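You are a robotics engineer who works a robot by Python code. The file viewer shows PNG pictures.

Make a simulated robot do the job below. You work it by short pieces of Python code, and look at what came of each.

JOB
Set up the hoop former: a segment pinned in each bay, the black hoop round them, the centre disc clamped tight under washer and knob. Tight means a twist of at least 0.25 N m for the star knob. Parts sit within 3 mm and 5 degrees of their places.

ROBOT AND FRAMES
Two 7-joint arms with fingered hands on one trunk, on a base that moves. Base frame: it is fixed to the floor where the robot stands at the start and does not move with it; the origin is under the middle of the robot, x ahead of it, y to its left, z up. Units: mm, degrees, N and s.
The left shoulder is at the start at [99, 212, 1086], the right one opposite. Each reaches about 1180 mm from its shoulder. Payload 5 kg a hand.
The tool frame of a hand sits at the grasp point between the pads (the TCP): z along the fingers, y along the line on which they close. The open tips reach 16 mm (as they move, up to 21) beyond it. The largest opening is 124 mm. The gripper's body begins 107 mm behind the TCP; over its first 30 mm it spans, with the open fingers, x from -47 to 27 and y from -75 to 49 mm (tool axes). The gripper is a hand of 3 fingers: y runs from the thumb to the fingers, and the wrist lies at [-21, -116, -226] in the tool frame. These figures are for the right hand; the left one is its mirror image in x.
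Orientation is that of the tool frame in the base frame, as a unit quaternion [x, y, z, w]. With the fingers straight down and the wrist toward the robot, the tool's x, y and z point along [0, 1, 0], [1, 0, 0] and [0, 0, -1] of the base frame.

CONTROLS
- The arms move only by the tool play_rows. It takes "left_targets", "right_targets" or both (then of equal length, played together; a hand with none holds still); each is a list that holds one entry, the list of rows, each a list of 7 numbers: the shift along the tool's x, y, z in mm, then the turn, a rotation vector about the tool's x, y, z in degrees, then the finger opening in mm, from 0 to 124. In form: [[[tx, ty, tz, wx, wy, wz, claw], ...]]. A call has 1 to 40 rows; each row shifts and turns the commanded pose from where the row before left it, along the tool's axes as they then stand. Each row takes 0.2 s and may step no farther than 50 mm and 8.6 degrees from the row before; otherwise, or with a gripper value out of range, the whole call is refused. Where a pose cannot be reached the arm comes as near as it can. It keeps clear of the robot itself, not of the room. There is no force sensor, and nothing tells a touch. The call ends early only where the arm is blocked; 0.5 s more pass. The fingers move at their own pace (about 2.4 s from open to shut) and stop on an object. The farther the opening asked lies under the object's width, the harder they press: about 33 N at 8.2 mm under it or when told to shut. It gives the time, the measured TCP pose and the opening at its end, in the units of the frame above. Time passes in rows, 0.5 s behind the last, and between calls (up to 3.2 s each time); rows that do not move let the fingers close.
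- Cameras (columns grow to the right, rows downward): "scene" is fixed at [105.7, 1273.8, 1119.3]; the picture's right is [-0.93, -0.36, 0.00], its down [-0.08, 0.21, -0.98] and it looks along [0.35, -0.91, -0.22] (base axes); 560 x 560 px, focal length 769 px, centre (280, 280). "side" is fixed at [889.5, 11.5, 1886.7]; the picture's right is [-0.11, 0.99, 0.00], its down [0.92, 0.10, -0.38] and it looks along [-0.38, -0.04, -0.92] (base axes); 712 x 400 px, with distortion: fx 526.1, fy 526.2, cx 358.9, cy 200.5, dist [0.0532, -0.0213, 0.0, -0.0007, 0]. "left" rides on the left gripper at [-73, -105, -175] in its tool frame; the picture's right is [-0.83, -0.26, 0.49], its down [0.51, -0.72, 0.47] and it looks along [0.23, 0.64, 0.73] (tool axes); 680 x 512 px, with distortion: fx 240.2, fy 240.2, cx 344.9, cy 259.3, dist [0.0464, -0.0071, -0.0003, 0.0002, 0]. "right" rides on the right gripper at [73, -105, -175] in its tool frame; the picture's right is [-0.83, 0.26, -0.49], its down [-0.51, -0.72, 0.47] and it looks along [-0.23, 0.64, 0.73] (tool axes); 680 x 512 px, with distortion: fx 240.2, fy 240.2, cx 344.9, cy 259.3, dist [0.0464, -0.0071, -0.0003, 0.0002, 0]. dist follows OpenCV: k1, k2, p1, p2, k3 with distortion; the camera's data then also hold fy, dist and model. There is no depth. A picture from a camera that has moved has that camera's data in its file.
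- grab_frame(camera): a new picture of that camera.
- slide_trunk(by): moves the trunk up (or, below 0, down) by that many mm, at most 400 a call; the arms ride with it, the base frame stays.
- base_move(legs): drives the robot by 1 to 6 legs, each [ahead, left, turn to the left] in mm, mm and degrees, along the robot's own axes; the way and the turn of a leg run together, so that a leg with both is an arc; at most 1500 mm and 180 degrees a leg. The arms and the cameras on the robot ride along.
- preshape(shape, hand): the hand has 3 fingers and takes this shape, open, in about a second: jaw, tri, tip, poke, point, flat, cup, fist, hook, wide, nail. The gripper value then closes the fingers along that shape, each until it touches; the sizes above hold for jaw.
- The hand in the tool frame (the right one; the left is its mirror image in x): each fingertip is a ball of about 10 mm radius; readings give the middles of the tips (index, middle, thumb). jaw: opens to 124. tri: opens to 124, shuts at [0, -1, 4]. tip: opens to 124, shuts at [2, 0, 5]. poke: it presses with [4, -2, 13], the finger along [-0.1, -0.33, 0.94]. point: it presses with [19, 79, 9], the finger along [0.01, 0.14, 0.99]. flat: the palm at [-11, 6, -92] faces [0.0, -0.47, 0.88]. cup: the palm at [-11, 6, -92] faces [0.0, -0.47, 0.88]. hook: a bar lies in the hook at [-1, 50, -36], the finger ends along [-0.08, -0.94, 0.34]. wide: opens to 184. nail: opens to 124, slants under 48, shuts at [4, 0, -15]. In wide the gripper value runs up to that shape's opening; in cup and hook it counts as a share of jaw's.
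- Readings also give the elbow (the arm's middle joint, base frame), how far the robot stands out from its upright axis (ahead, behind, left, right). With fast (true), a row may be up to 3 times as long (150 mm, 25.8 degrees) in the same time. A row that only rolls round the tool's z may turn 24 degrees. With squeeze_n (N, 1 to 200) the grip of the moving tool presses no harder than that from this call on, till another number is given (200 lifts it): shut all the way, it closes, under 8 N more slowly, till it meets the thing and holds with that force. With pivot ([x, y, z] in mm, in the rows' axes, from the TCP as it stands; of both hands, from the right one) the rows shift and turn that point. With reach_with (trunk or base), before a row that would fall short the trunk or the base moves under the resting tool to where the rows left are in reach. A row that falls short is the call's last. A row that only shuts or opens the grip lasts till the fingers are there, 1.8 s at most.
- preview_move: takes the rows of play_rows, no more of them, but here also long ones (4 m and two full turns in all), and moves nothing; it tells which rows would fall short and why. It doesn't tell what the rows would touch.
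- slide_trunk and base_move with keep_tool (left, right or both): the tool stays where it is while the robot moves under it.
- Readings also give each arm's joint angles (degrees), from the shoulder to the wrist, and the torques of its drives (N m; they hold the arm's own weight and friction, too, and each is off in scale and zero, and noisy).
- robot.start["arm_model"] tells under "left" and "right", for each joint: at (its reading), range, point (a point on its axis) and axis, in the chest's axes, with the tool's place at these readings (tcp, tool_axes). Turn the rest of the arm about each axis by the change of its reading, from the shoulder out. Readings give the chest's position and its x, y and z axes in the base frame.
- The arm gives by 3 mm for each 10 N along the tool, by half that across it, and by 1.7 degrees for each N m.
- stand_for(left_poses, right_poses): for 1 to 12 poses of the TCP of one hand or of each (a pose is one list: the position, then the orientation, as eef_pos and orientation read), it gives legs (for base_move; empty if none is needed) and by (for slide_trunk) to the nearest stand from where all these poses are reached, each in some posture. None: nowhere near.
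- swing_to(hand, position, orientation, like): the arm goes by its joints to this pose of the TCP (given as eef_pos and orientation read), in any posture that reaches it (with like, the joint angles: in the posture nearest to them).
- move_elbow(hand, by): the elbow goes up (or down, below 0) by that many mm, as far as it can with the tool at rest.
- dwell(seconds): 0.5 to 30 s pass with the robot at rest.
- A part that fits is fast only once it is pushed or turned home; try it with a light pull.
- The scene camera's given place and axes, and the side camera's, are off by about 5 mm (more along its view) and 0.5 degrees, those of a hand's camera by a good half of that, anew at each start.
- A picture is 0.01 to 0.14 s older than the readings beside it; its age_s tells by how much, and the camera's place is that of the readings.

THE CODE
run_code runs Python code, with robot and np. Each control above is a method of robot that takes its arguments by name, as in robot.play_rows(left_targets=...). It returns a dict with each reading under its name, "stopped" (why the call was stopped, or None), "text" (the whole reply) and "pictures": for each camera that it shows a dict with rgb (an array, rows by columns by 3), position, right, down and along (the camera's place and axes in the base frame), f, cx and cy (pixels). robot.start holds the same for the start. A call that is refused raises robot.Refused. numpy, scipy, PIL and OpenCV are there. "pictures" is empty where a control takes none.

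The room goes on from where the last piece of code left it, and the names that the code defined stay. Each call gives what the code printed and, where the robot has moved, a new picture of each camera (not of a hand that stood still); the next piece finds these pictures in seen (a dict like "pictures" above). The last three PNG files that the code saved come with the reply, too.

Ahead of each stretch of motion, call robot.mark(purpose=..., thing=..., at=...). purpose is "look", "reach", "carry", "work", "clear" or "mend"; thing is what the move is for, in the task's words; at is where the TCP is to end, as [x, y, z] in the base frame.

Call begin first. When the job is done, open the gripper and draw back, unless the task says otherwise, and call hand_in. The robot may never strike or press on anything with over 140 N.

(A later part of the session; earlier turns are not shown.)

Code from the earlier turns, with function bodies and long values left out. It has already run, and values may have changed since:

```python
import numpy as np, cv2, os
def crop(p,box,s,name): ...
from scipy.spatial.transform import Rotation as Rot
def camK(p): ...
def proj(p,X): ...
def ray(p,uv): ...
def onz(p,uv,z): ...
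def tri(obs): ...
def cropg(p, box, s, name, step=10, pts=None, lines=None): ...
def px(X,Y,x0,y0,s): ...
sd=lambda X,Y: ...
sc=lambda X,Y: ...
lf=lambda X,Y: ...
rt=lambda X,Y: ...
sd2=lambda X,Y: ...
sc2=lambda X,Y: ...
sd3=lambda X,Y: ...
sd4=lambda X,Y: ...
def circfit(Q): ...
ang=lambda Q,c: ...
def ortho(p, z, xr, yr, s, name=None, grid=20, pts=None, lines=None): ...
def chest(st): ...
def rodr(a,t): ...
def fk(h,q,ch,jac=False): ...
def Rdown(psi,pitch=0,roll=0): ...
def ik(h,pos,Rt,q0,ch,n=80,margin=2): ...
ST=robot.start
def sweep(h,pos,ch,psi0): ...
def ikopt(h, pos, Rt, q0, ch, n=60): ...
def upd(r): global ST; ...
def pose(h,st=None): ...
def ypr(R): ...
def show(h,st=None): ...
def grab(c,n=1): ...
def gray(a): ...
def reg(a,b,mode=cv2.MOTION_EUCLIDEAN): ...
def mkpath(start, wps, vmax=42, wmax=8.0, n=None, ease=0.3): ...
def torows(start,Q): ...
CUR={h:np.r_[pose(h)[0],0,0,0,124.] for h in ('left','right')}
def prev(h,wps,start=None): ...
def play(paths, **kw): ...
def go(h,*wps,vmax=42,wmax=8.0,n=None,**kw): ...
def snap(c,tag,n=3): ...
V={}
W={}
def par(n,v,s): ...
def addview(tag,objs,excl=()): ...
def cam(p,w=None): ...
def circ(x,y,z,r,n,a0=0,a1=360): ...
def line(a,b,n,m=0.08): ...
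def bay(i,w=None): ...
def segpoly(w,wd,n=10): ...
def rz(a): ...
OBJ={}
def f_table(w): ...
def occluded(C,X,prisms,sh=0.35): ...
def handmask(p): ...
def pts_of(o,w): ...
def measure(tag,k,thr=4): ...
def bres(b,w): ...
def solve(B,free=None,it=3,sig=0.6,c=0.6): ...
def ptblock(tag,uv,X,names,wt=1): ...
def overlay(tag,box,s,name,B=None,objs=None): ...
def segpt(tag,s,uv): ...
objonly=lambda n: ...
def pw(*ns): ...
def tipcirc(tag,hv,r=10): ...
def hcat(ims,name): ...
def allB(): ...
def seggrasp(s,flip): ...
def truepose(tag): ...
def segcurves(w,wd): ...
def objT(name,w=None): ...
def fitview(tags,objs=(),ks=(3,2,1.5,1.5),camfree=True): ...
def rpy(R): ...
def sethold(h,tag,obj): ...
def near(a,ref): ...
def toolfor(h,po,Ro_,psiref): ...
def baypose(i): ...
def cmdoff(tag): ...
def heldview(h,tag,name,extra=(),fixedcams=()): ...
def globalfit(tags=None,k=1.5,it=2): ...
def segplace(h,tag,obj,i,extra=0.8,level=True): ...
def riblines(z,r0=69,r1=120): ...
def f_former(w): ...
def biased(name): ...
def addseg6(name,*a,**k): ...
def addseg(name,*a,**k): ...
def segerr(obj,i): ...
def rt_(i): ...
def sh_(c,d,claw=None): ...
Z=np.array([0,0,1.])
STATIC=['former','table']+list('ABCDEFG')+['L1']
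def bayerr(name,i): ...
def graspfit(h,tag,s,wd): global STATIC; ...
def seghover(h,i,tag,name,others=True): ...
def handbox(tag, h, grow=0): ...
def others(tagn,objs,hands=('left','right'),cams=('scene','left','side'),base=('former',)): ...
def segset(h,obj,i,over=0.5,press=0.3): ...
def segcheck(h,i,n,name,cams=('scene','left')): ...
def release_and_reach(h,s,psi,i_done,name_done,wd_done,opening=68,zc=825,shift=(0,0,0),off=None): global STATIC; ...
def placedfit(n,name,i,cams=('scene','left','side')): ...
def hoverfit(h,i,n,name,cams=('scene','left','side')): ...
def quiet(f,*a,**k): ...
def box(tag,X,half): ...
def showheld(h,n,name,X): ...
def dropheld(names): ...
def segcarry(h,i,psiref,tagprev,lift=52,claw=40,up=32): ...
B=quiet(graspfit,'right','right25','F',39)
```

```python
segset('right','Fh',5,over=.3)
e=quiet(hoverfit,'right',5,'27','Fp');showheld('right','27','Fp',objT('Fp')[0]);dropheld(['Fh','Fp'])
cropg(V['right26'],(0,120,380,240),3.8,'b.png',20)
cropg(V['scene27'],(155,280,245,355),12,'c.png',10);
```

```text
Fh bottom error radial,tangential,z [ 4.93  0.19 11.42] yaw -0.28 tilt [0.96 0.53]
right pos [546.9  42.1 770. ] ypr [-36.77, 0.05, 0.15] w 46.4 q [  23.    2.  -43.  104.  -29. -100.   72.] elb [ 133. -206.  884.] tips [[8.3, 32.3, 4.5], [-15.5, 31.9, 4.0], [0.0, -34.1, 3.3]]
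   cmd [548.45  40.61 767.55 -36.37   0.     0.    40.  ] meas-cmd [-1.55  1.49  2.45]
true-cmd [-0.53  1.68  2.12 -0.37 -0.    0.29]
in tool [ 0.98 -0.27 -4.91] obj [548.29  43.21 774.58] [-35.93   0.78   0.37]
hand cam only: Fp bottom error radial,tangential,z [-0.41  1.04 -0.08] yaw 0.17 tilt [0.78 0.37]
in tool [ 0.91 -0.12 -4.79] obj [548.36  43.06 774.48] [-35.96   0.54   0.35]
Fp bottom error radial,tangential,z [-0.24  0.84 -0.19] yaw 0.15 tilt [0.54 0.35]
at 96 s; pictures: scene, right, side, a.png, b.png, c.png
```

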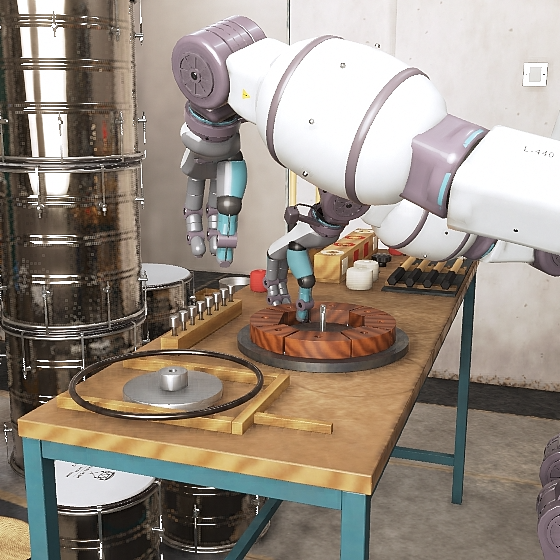

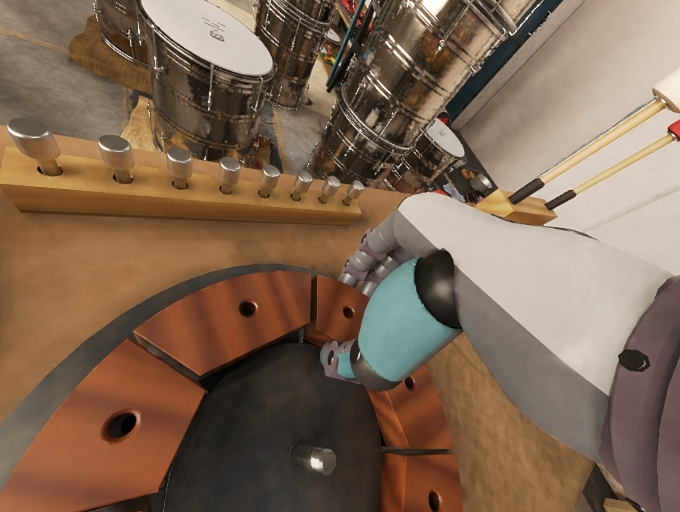

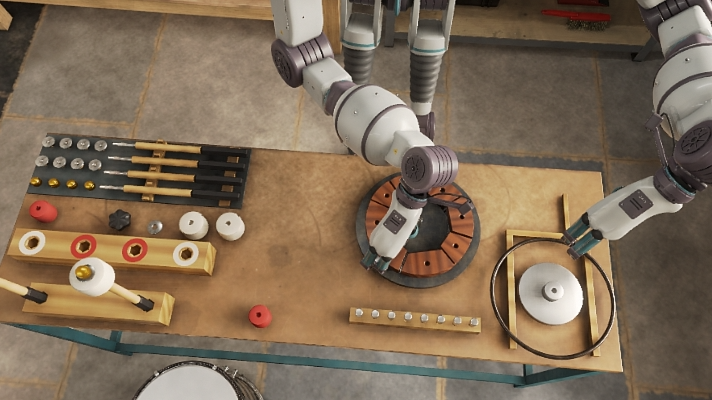

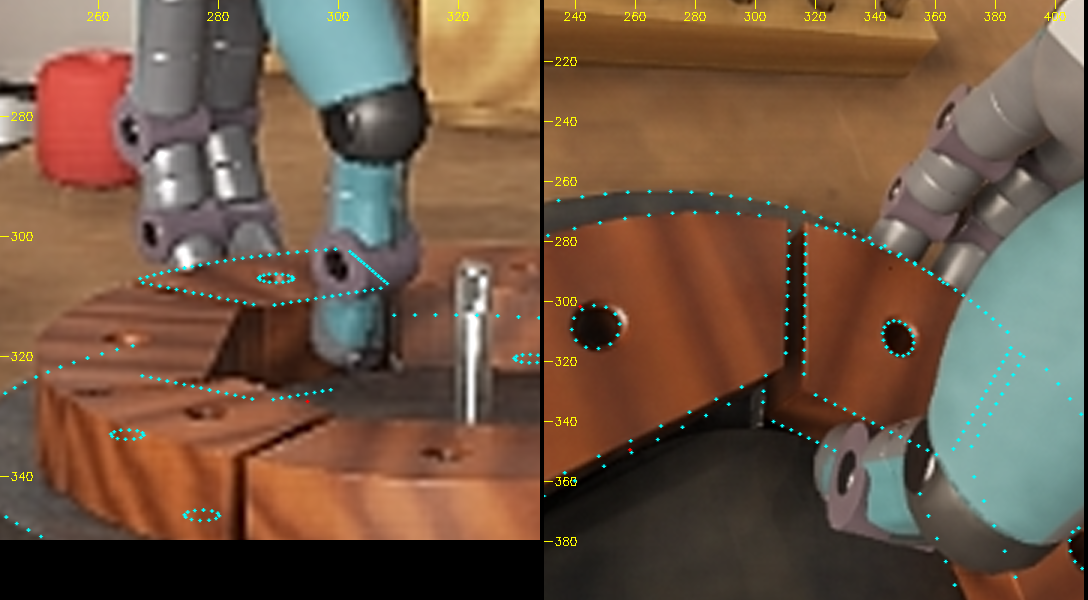

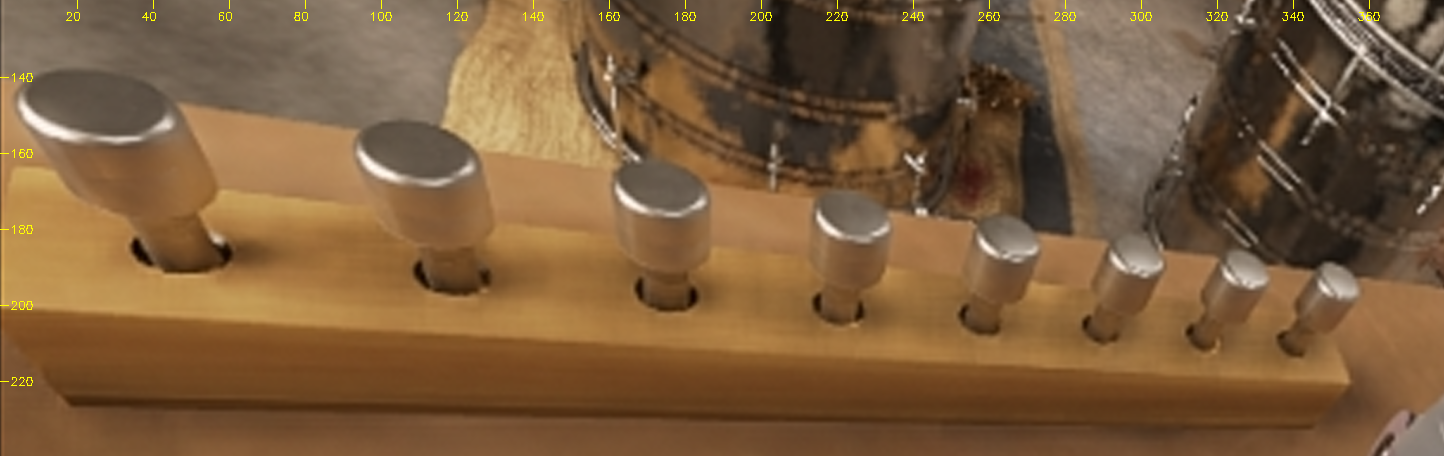

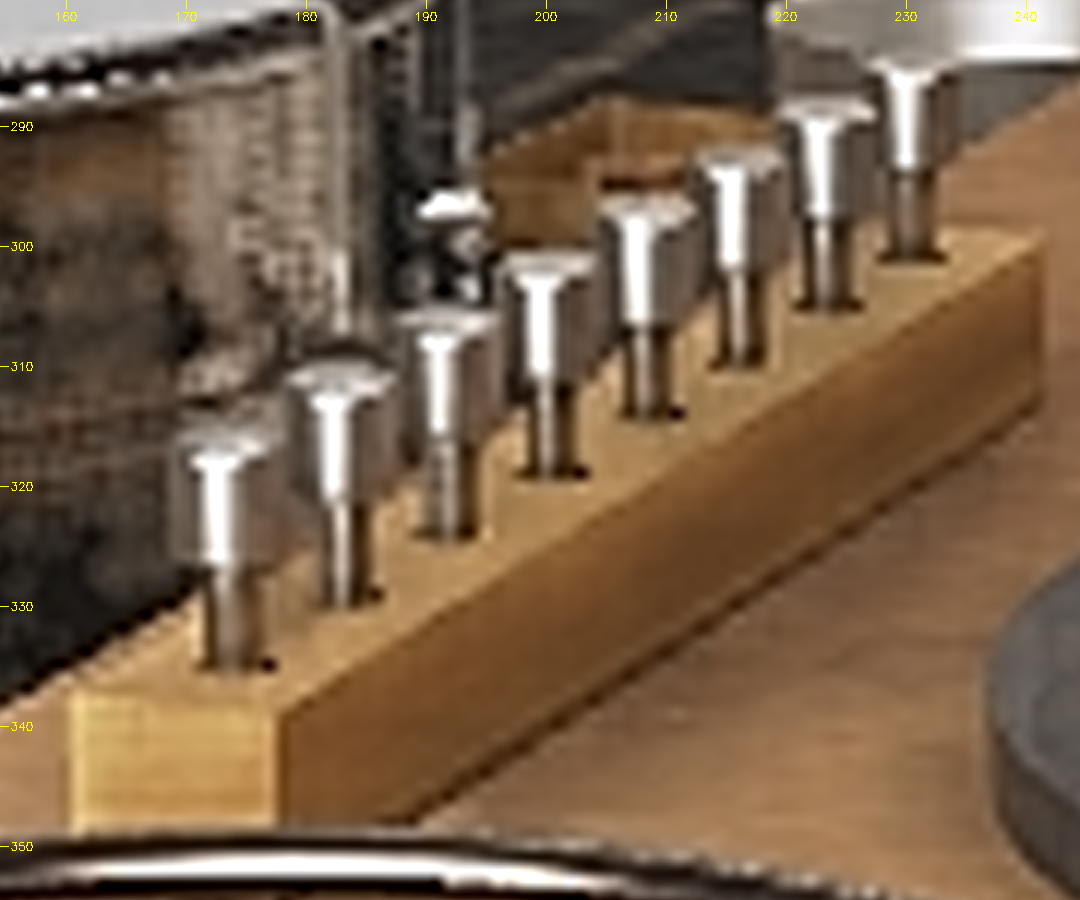

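```python
for n,v,s in [('pz',788,3),('pr',7.5,1),('phh',16,3),('psr',4,.6),('pL',40,5),('rkz',759,4)]: par(n,v,s)
def sil(C,p,ax,r,s0,s1,n=8):
    out=[];d=p+ax*(s0+s1)/2-C;d=d-ax*(d@ax);D=np.linalg.norm(d);d/=D;s=np.cross(ax,d);k=r/D
    for sg in (1,-1):
        o=r*(sg*s*np.sqrt(max(0,1-k*k))-d*k);out.append(line(p+o+ax*s0,p+o+ax*s1,n,0))
    return out
def ring(C,p,ax,r,n,a0=-180,a1=180):
    # circle about ax; angle 0 points away from the camera
    d=p-C;d=d-ax*(d@ax);d/=np.linalg.norm(d);s=np.cross(ax,d);a=np.radians(a0+(np.arange(n)+.5)/n*(a1-a0))[:,None]
    return p+r*(np.cos(a)*d+np.sin(a)*s),-np.sin(a)*d+np.cos(a)*s
def pincurves(C,top,ax,w,shaft_to):
    # ax points from the head to the tip
    dv=top-C;dv/=np.linalg.norm(dv);steep=dv@ax
    L=[ring(C,top+ax*.4,ax,w['pr']-.4,12,-80,80)]+sil(C,top,ax,w['pr'],2,w['phh']-1.5,6)+[ring(C,top+ax*(w['phh']-.3),ax,w['pr']-.3,12,100,260)]
    hid=min(shaft_to-1,w['phh']+1+np.sqrt(w['pr']**2-w['psr']**2)*abs(steep)/np.sqrt(max(1e-4,1-steep**2)))
    return L+sil(C,top,ax,w['psr'],hid,shaft_to,10)
def rackpin(tag,i):
    nm=f'rp{i}@{tag}';C=cam(tag)['position']
    OBJ[nm]=dict(f=lambda w:pincurves(C,np.array([w[f'pin{i}.x'],w[f'pin{i}.y'],w['pz']]),-Z,w,w['pz']-w['rkz']-1.5),names=[f'pin{i}.x',f'pin{i}.y','pz','pr','phh','psr'],occ=lambda w:[],wt=[1,.6,.6,.5,.3,.3]);return nm
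for i in range(8): print(i,[round(W[f'pin{i}.{a}'],2) for a in 'xyz'])
globalfit(['right26','right27','right8','right9','right20','right21'])
ptags=['right1','right7','right8','right9','right20','right21','right26','right27','left0','side10']
saved={t:list(V[t]['objs']) for t in ptags}
fr=lambda n:n.startswith('pin') or n in('pz','pr','phh','psr')
for k in (3,2,1.5,1.2):
    B=[]
    for t in ptags:
        V[t]['objs']=[rackpin(t,i) for i in range(8)];B+=measure(t,k)
    solve(B,fr,it=2)
pw('pz','pr','phh','psr')
for i in range(8): print(i,[round(W[f'pin{i}.{a}'],2) for a in 'xy'])
overlay('right26',(0,120,380,240),3.8,'a.png',B);overlay('right8',(0,280,340,512),3,'b.png',B)
for t in ptags: V[t]['objs']=saved[t]
print(tri([(cam('right26'),px(1349,383,0,120,3.8)),(cam('scene27'),px(1040,237,155,280,12))]))
```

```text
0 [np.float64(687.81), np.float64(-13.8), np.float64(788.48)]
1 [np.float64(686.81), np.float64(20.21), np.float64(788.83)]
2 [np.float64(686.08), np.float64(54.16), np.float64(789.48)]
3 [np.float64(685.28), np.float64(87.9), np.float64(789.8)]
4 [np.float64(684.45), np.float64(122.77), np.float64(789.55)]
5 [np.float64(683.32), np.float64(156.34), np.float64(789.44)]
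6 [np.float64(682.53), np.float64(190.1), np.float64(789.02)]
7 [np.float64(681.46), np.float64(223.9), np.float64(788.69)]
pz=790.07(0.06)  pr=7.77(0.02)  phh=16.40(0.10)  psr=3.96(0.03)
0 [np.float64(688.12), np.float64(-13.89)]
1 [np.float64(687.19), np.float64(20.17)]
2 [np.float64(686.3), np.float64(54.15)]
3 [np.float64(685.57), np.float64(88.12)]
4 [np.float64(684.73), np.float64(122.27)]
5 [np.float64(683.97), np.float64(156.39)]
6 [np.float64(683.14), np.float64(190.39)]
7 [np.float64(682.3), np.float64(224.48)]
(array([673.83, -32.32, 758.73]), [[-0.0, -0.1], [0.1, 0.0]])
at 96 s; pictures: a.png, b.png
```

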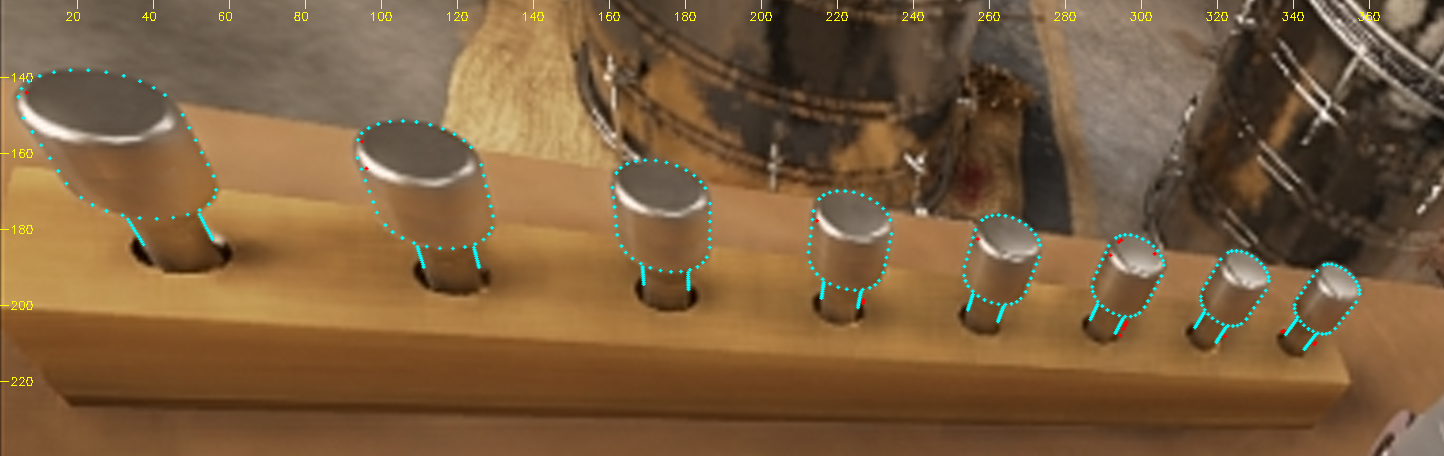

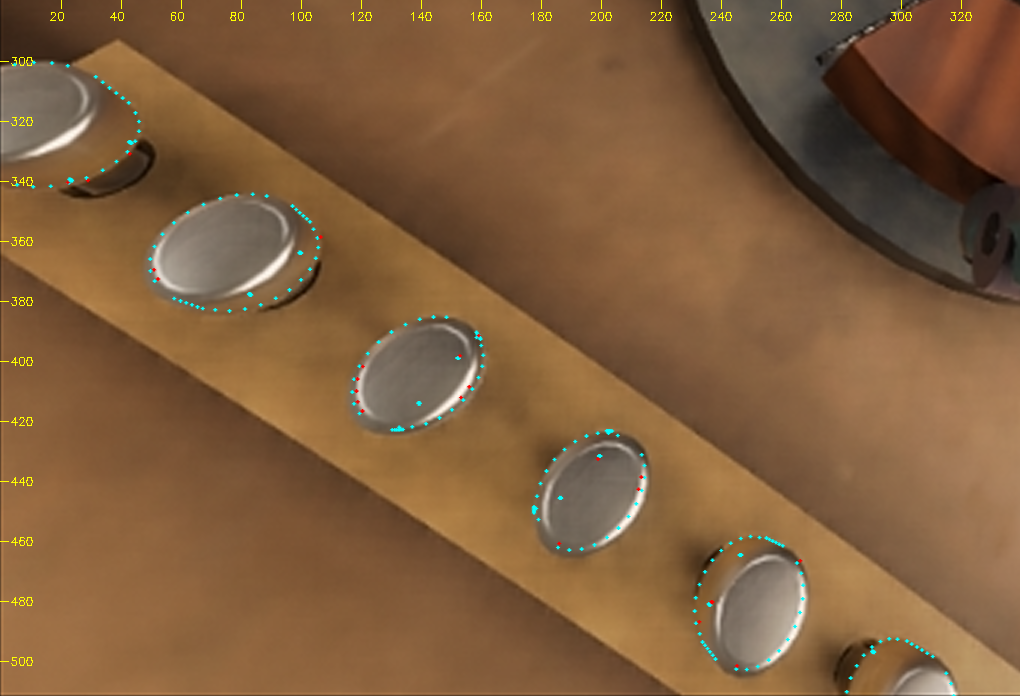

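```python
c=CUR['right'].copy();c[6]=68
t=np.r_[W['pin0.x']+1,W['pin0.y']-1.2,826,1.4,0,0,68]
robot.mark(purpose="reach",thing="pin",at=[688,-14,789])
m=lambda f,z:np.r_[c[:2]*(1-f)+t[:2]*f,z,c[3]*(1-f)+t[3]*f,0,0,68]
play({'right':np.r_[[c],mkpath(c,[m(0,c[2]+26),m(.35,826),m(1,826)],vmax=36)]})
addseg('F5',*bay(5)[:2],bay(5)[2],39,'bay',s=(2,2,2,.3));STATIC=STATIC+['F5']
r=upd(robot.preshape(shape='tri',hand='right'));show('right');CUR['right'][6]=124
print(STATIC)
SEGS=['E0','L1','A2','G3','D4','F5','B6','C7']
tg=others('28',SEGS);snap('right','right28');addview('right28',STATIC)
B=fitview(tg+['right28'],SEGS,ks=(2,1.5))
for i,s in enumerate(SEGS): bayerr(s,i)
overlay('side28',(350,160,490,300),7,'a.png',B);
```

```text
right pos [687.4 -15.5 828.3] ypr [1.13, -0.08, 0.08] w 67.5 q [ 38.  15. -38. 101.   4. -81.  39.] elb [ 244. -316.  936.] tips [[8.0, 42.3, 4.7], [-16.1, 44.5, 3.5], [-1.0, -44.4, 2.9]]
   cmd [689.12 -15.09 826.     1.4    0.     0.    68.  ] meas-cmd [-1.72 -0.41  2.3 ]
right pos [687.8 -15.7 828.3] ypr [1.13, 0.0, 0.0] w 117.6 q [ 38.  15. -38. 100.   4. -81.  39.] elb [ 245. -316.  941.] tips [[12.1, 71.0, 3.9], [-13.5, 70.8, 4.4], [0.3, -71.3, 2.0]]
['former', 'table', 'L1', 'D4', 'A2', 'G3', 'E0', 'B6', 'C7', 'F5']
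scene28 [('former', 89, 0.1), ('E0', 69, 0.26), ('L1', 79, 0.32), ('A2', 78, 0.13), ('G3', 76, 0.3), ('D4', 67, 0.26), ('F5', 67, 0.21), ('B6', 68, 0.25), ('C7', 59, 0.19)]
left28 [('former', 89, 0.17), ('E0', 66, 0.16), ('L1', 75, 0.15), ('A2', 78, 0.14), ('G3', 76, 0.23), ('D4', 63, 0.15), ('F5', 69, 0.2), ('B6', 71, 0.21), ('C7', 70, 0.18)]
side28 [('former', 90, 0.1), ('E0', 59, 0.18), ('L1', 82, 0.18), ('A2', 67, 0.14), ('G3', 72, 0.09), ('D4', 76, 0.13), ('F5', 29, 0.2)]
right28 [('former', 33, 0.13), ('table', 30, 0.13), ('D4', 41, 0.29), ('F5', 41, 0.13)]
E0 radial -0.68 tangential -0.10 yaw -0.18
L1 radial -0.68 tangential -0.25 yaw -0.99
A2 radial 0.07 tangential 0.69 yaw -0.18
G3 radial -0.60 tangential 0.52 yaw 0.33
D4 radial 0.08 tangential 1.06 yaw 0.01
F5 radial -0.19 tangential 0.34 yaw 0.20
B6 radial -0.93 tangential 0.25 yaw -0.16
C7 radial -0.57 tangential 0.21 yaw 0.91
at 101 s; pictures: scene, right, side, a.png
```

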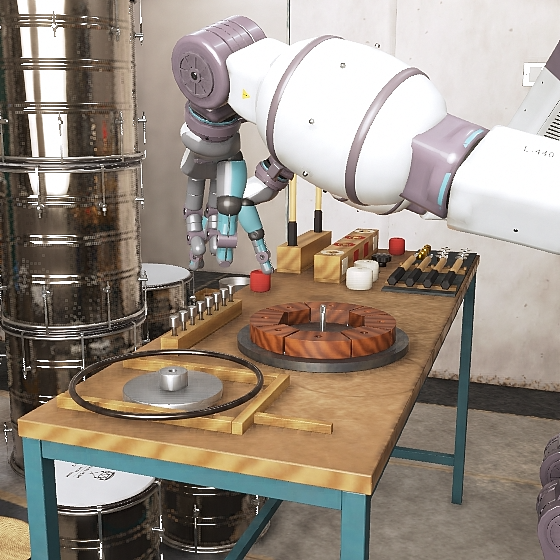

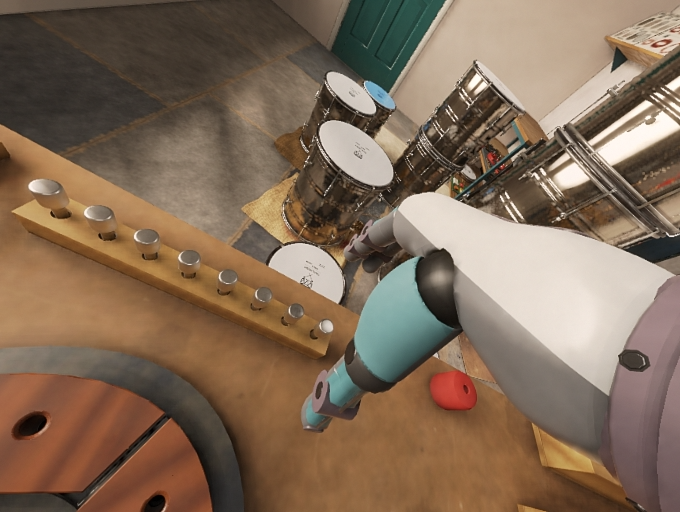

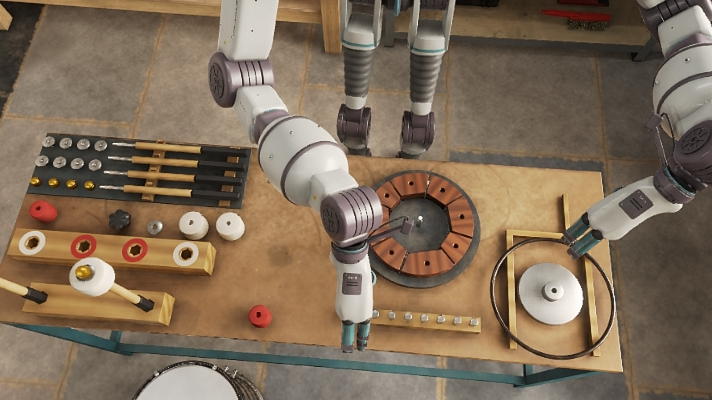

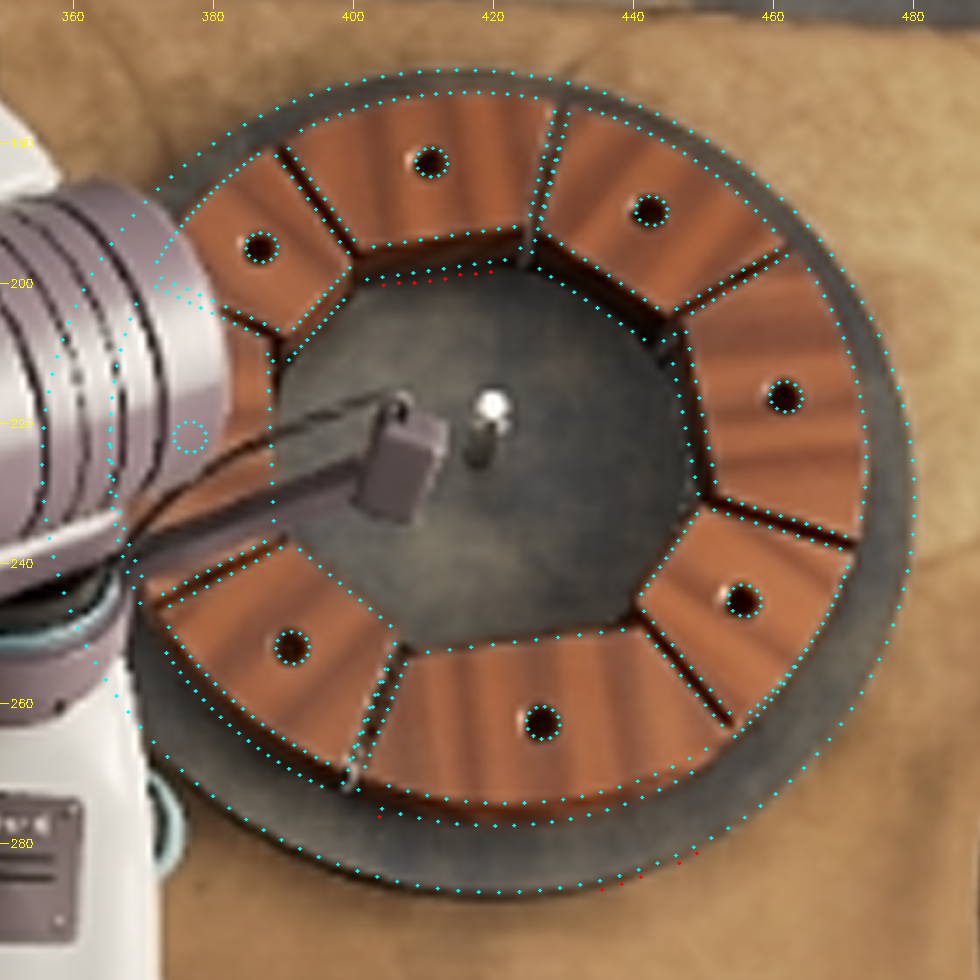

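```python
off=cmdoff('right28');print(off)
def pingrasp(i,psi=1.4,yo=2.0,xo=-.6):
    R=Rdown(psi);p=np.array([W[f'pin{i}.x'],W[f'pin{i}.y'],W['pz']-5.5+4])-R[:,1]*yo-R[:,0]*xo
    return np.r_[p,psi,0,0]
g=pingrasp(0);g[:3]-=off[:3];c=CUR['right']
Q=mkpath(c,[np.r_[g,30]],n=8);Q[:,6]=30
play({'right':np.r_[Q,[np.r_[g,30]],[np.r_[g,0]]]},squeeze_n=12)
snap('right','right29');addview('right29',STATIC);fitview('right29');print(cmdoff('right29'))
tg=others('29',[],cams=('scene','left'))
p,R=truepose('right29');print('pin in tool',R.T@(np.array([W['pin0.x'],W['pin0.y'],W['pz']])-p))
hcat([overlay('right29',(290,240,400,390),6,None,objs=[rackpin('right29',0),rackpin('right29',1)]),overlay('scene29',(190,250,270,330),8,None,objs=[rackpin('scene29',0)])],'a.png')
```

```text
[-1.37  0.72  2.69 -0.06 -0.02  0.16]
right pos [684.5 -13.3 786.6] ypr [1.13, 0.0, 0.0] w 5.4 q [ 36.  15. -39.  97.   3. -76.  40.] elb [ 231. -313.  929.] tips [[12.6, 9.3, 4.7], [-11.4, 11.3, 4.4], [0.6, -14.8, 2.9]]
   cmd [687.48 -14.06 785.88   1.4    0.     0.     0.  ] meas-cmd [-2.98  0.76  0.72]
right29 [('former', 31, 0.15), ('table', 20, 0.09), ('D4', 31, 0.17), ('F5', 27, 0.21)]
[-0.94  1.23  2.07 -0.13 -0.05  0.07]
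pin in tool [-1.1   1.56 -2.11]
at 107 s; pictures: scene, right, side, a.png
```

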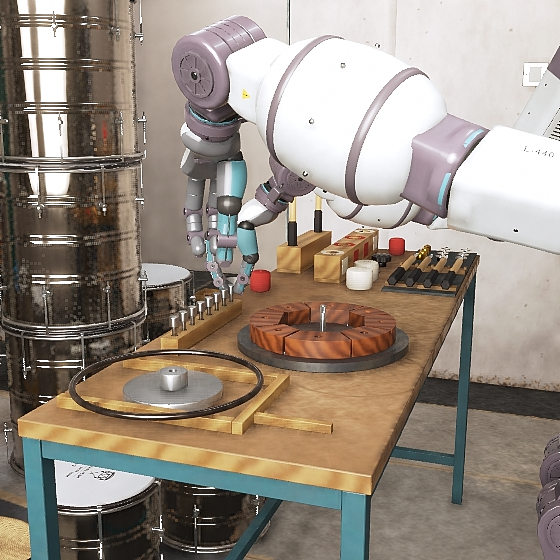

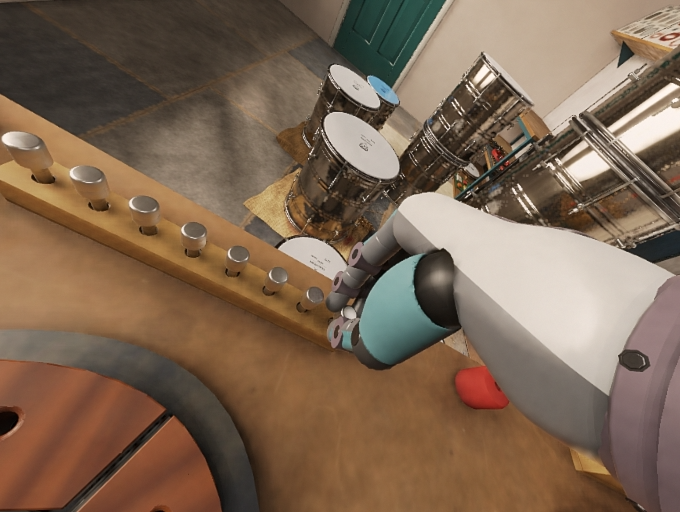

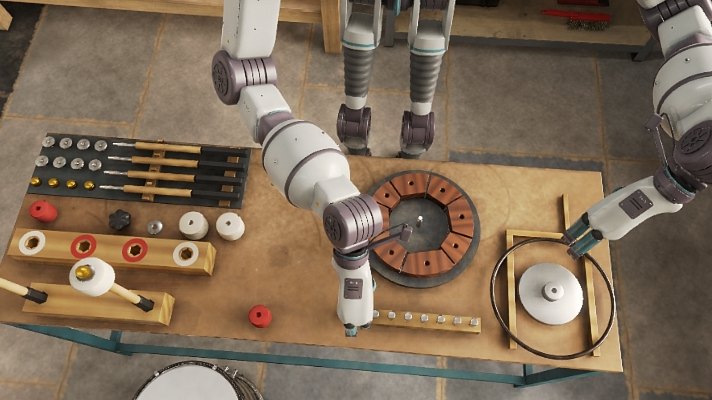

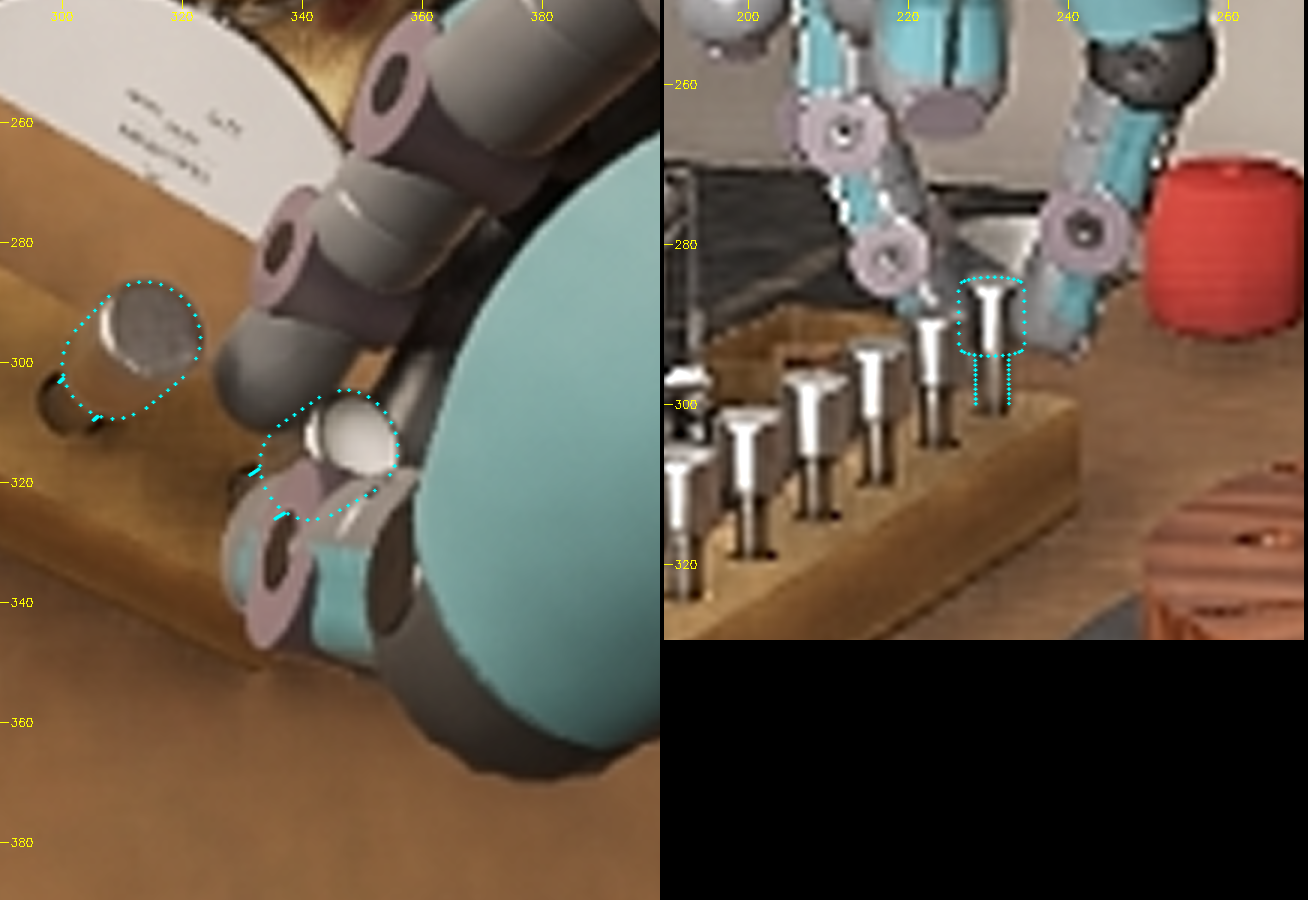

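```python
HP={'p':R.T@(np.array([W['pin0.x'],W['pin0.y'],W['pz']])-p),'ax':R.T@(-Z)}
def holepos(i):
    s=SEGS[i];b=bay(i);return np.array([W[s+'.x'],W[s+'.y'],W['zt']+W['ph']+W['sh']]),np.r_[b[:2],W['zt']+W['ph']]
PINLEN=57.
def pincarry(i,psi=None,off=np.array([-1.2,1.2,2.]),hov=9,zc=None):
    c=CUR['right'].copy();psi=c[3] if psi is None else psi;R=Rdown(psi);ht,hb=holepos(i)
    t=ht+Z*(hov+PINLEN)-R@HP['p']
    robot.mark(purpose="carry",thing="pin",at=(t-Z*(hov+PINLEN-16.5)).round().tolist());t=t-off
    zc=zc or t[2]+16
    m=lambda f,z:np.r_[c[:2]*(1-f)+t[:2]*f,z,c[3]*(1-f)+psi*f,0,0,c[6]]
    Q0=np.array([m(0,c[2]+5),m(0,c[2]+15)])
    Q=mkpath(Q0[-1],[m(0,c[2]+36),m(.3,zc),m(.85,zc),m(1,t[2])],vmax=34)
    play({'right':np.r_[Q0,Q]})
pincarry(5,zc=845)
snap('right','right30');addview('right30',STATIC);fitview('right30');print(cmdoff('right30'))
tg=others('30',SEGS,cams=('scene','left','side'));fitview(tg)
def addpin(name,top,ax,s=(1,1,.7,4,4)):
    for i in range(5): par(f'{name}.{i}',0,s[i])
    OBJ[name]=dict(top=np.array(top),ax=np.array(ax))
def pinT(name,w=None):
    w=w or W;o=OBJ[name];x=np.array([w[f'{name}.{i}'] for i in range(5)])
    R=Rot.from_rotvec([x[3],x[4],0],degrees=True).as_matrix();ax=R@o['ax']
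    return o['top']+o['ax']*6+x[:3]-ax*6,ax
def pinview(name,tag,to=None):
    nm=f'{name}@{tag}';C=cam(tag)['position']
    def f(w):
        top,ax=pinT(name,w);return pincurves(C,top,ax,w,to or PINLEN-4)
    OBJ[nm]=dict(f=f,names=[f'{name}.{i}' for i in range(5)],occ=lambda w:[],wt=[1,.6,.6,.5,1,1]);return nm
p,R=truepose('right30');addpin('P0h',p+R@HP['p'],R@HP['ax']);X=pinT('P0h')[0]-Z*28
hcat([cropg(V['right30'],(290,270,380,370),7,None),overlay('right30',(290,270,380,370),7,None,objs=[pinview('P0h','right30')])],'a.png')
hcat([cropg(V['scene30'],box('scene30',X,32),9,None),overlay('scene30',box('scene30',X,32),9,None,objs=[pinview('P0h','scene30')])],'b.png')
hcat([cropg(V['left30'],box('left30',X,26),10,None),overlay('left30',box('left30',X,26),10,None,objs=[pinview('P0h','left30')])],'c.png')
```

```text
right pos [546.7  42.9 838.7] ypr [1.13, -0.08, -0.08] w 6.3 q [ 28.  14. -45. 116.  -6. -90.  46.] elb [ 174. -306.  905.] tips [[12.9, 8.0, 4.3], [-11.8, 9.8, 4.5], [0.6, -14.8, 2.9]]
   cmd [547.94  42.68 836.61   1.4    0.     0.     0.  ] meas-cmd [-1.24  0.22  2.09]
right30 [('former', 57, 0.08), ('table', 25, 0.14), ('L1', 24, 0.5), ('D4', 77, 0.23), ('A2', 54, 0.38), ('G3', 69, 0.23), ('B6', 70, 0.5), ('C7', 30, 0.47), ('F5', 66, 0.4)]
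[-1.3   2.13  2.84 -0.15 -0.14  0.14]
scene30 [('former', 89, 0.1), ('E0', 68, 0.24), ('L1', 79, 0.3), ('A2', 77, 0.14), ('G3', 76, 0.26), ('D4', 67, 0.26), ('F5', 66, 0.19), ('B6', 67, 0.25), ('C7', 63, 0.17)]
left30 [('former', 89, 0.21), ('E0', 67, 0.15), ('L1', 76, 0.15), ('A2', 78, 0.14), ('G3', 74, 0.2), ('D4', 64, 0.1), ('F5', 69, 0.2), ('B6', 71, 0.24), ('C7', 69, 0.27)]
side30 [('former', 101, 0.12), ('L1', 55, 0.15), ('A2', 67, 0.12), ('G3', 72, 0.09), ('D4', 65, 0.12), ('B6', 19, 0.22)]
at 109 s; pictures: scene, right, side, a.png, b.png, c.png
```

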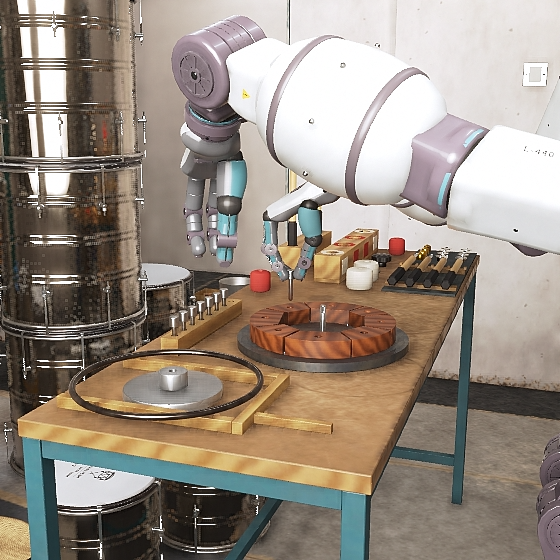

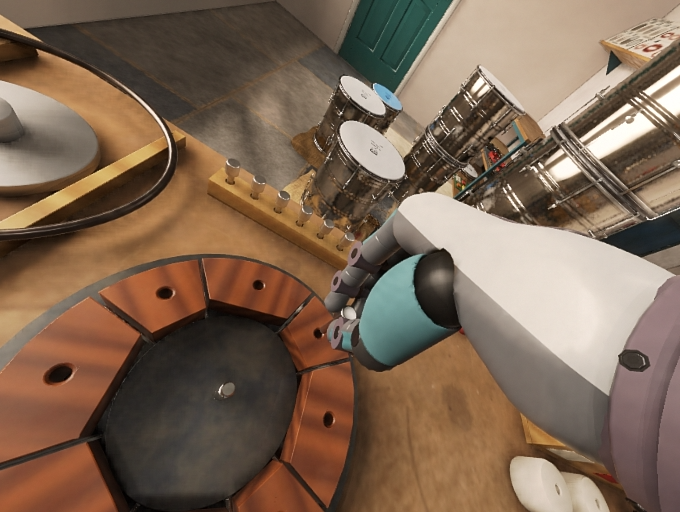

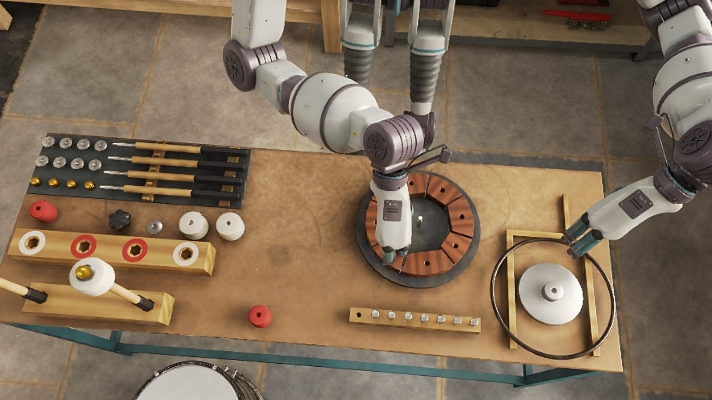

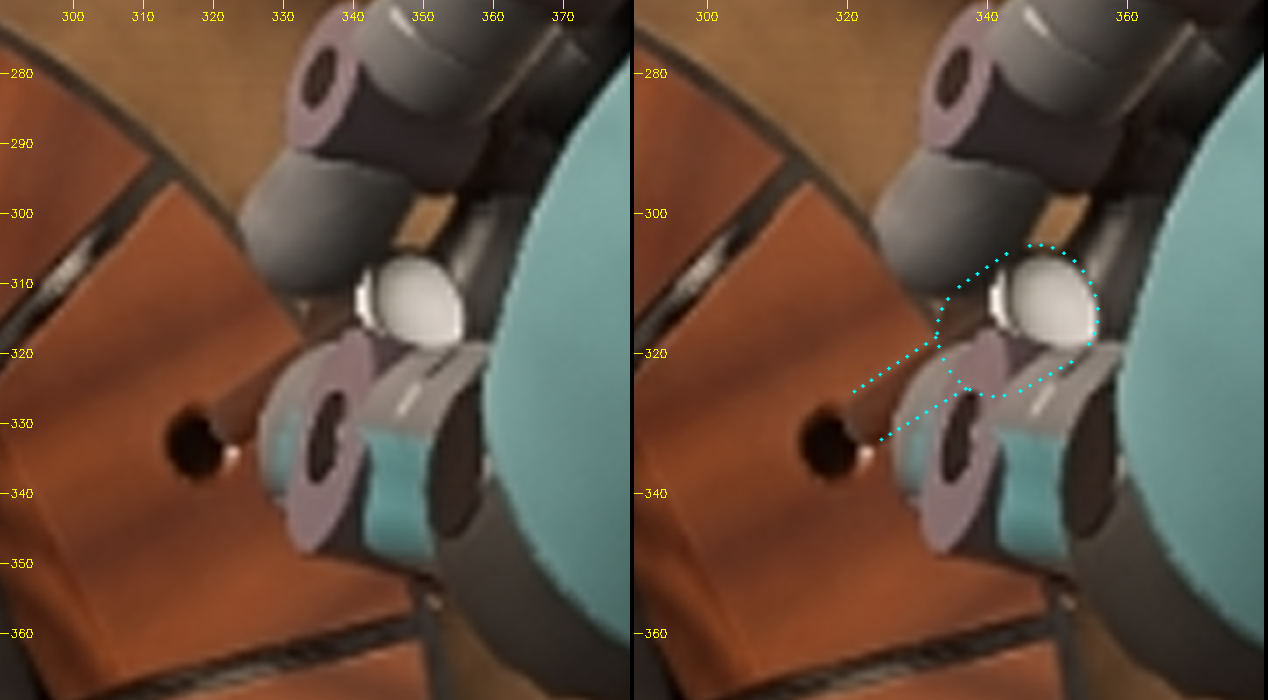

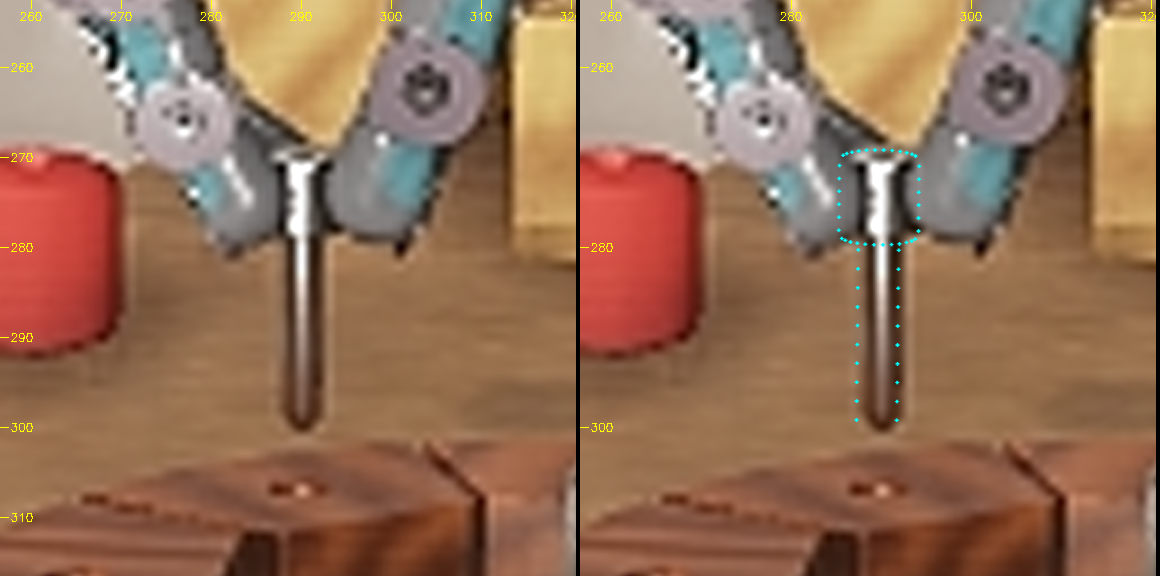

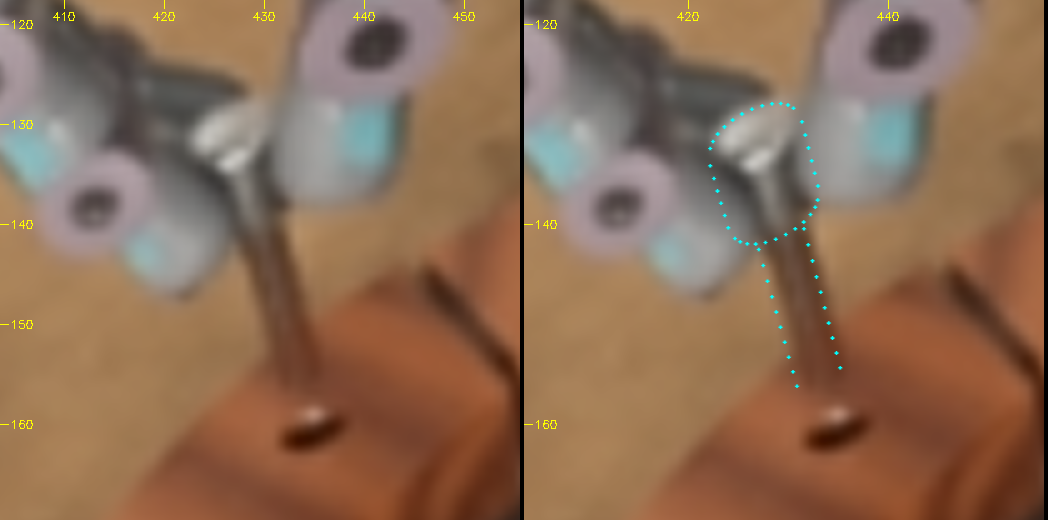

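```python
PINLEN=55.
_hm=handmask
def handmask(p):
    return np.zeros(p['rgb'].shape[:2],np.uint8) if p.get('nomask') else _hm(p)
def pinview2(name,tag,s1=51):
    nm=f'{name}@{tag}';C=cam(tag)['position'];own=V[tag]['cam']==PINHAND
    def f(w):
        top,ax=pinT(name,w)
        if own:
            a,b=sil(C,top,ax,w['psr'],30,s1,10),sil(C,top,ax,w['psr'],min(44,s1-1),s1,4)
            q=cam(tag);k=0 if proj(q,a[0][0])[:,1].mean()<proj(q,a[1][0])[:,1].mean() else 1
            return [a[k],b[1-k],ring(C,top+ax*.4,ax,w['pr']-.5,10,-60,60)]
        return sil(C,top,ax,w['psr'],21,s1,12)
    OBJ[nm]=dict(f=f,names=[f'{name}.{i}' for i in range(5)],occ=lambda w:[],wt=[1,1,.4] if own else [1,1]);return nm
PINHAND='right'
def pinfit(name,tags,s1=51):
    sv={t:(V[t]['objs'],V[t].get('occs',[])) for t in tags}
    for k in (2,1.5,1.2):
        B=[]
        for t in tags:
            V[t]['occs']=list(sv[t][0]);V[t]['objs']=[pinview2(name,t,s1)];V[t]['nomask']=True;B+=measure(t,k,thr=2.5)
        solve(B,lambda n:n.startswith(name+'.'),it=2,sig=.5)
    for t in tags: V[t]['objs'],V[t]['occs']=sv[t];V[t]['nomask']=False
    print([(b['tag'],len(b['idx']),round(float(np.median(np.abs(bres(b,W)))),2)) for b in B]);pw(name+'.');return B
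def pinerr(name,i):
    top,ax=pinT(name);ht,hb=holepos(i);tip=top+ax*PINLEN
    print('tip-hole',tip-ht,'tilt x,y (deg)',np.degrees(ax[:2]),'plate hole - seg hole',(hb-ht)[:2]);return tip-ht
def pinshow(name,n,B,out='a.png'):
    X=pinT(name)[0]-Z*32
    hcat([overlay(PINHAND+n,(300,290,370,355) if PINHAND=='right' else (316,290,386,355),7,None,B,objs=[f'{name}@{PINHAND}{n}'])]+[overlay(c+n,box(c+n,X,hf),s,None,B,objs=[f'{name}@{c}{n}']) for c,hf,s in (('scene',28,8),('left' if PINHAND=='right' else 'right',22,10))],out)
addpin('P0h',*pinT('P0h'),s=(.8,.8,.4,2,2))
B=pinfit('P0h',['right30','scene30','left30']);pinerr('P0h',5);pinshow('P0h','30',B)
```

```text
[('right30', 22, 0.13), ('scene30', 19, 0.13), ('left30', 24, 0.09)]
P0h.0=-0.87(0.31)  P0h.1=-0.18(0.36)  P0h.2=-0.06(0.36)  P0h.3=0.13(0.67)  P0h.4=0.49(0.64)
tip-hole [-1.32  0.92 11.78] tilt x,y (deg) [-0.41  0.2 ] plate hole - seg hole [-0.04 -0.38]
at 109 s; pictures: a.png
```

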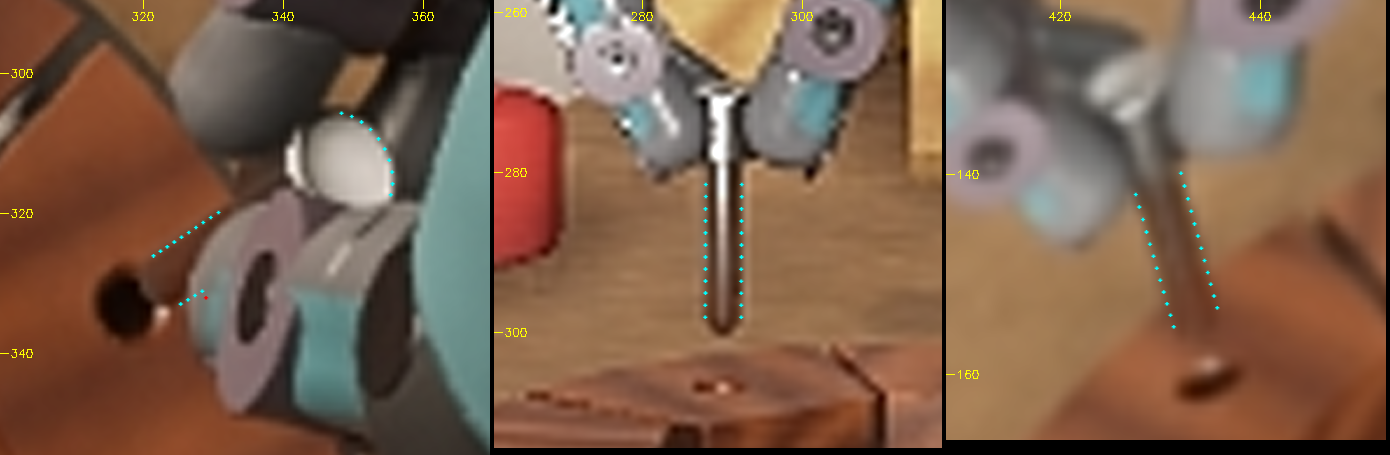

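```python
def pininsert(name,i,h='right',short=2.6):
    e=pinerr(name,i);ht,hb=holepos(i);c=CUR[h].copy();d=np.r_[-e[:2],0];dd=np.r_[(hb-ht)[:2],0]
    tot=e[2]+PINLEN-W['phh']-short
    Q=[sh_(c,d-Z*min(4,e[2]*.4)),sh_(c,d-Z*(e[2]-1.5)),sh_(c,d-Z*(e[2]+4)),sh_(c,d-Z*(e[2]+13)),sh_(c,d+dd*.5-Z*(e[2]+22)),sh_(c,d+dd*.7-Z*(e[2]+28)),sh_(c,d+dd*.7-Z*(tot*.5+(e[2]+28)*.5)),sh_(c,d+dd*.7-Z*tot)]
    play({h:np.array(Q)})
def pincheck(n,i,h='right'):
    snap(h,h+n);addview(h+n,STATIC);quiet(fitview,h+n);print('true-cmd',cmdoff(h+n))
    tg=others(n,SEGS,cams=('scene','left' if h=='right' else 'right'));quiet(fitview,tg)
    p,R=truepose(h+n);top=p+R@HP['p'];print('pin top if not slipped',top-holepos(i)[0])
    X=top-Z*10;L=lambda t:[proj(cam(t),np.r_[circ(top[0],top[1],top[2],7.5,30)[0]])]
    hcat([cropg(V[h+n],(300,280,380,360),6,None,lines=L(h+n))]+[cropg(V[t],box(t,X,24),10,None,lines=L(t)) for t in tg],'a.png')
pininsert('P0h',5);pincheck('31',5)
```

```text
tip-hole [-1.32  0.92 11.78] tilt x,y (deg) [-0.41  0.2 ] plate hole - seg hole [-0.04 -0.38]
right pos [547.1  42.4 789.5] ypr [1.13, 0.0, 0.0] w 6.3 q [ 26.  15. -46. 112.  -7. -84.  47.] elb [ 158. -310.  902.] tips [[12.9, 8.0, 4.3], [-11.8, 9.8, 4.5], [0.6, -14.8, 2.9]]
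   cmd [549.23  41.48 788.84   1.4    0.     0.     0.  ] meas-cmd [-2.13  0.92  0.66]
true-cmd [-1.34  1.96  1.71 -0.19 -0.05  0.07]
pin top if not slipped [ 1.15 -0.44 17.93]
at 111 s; pictures: scene, right, side, a.png
```

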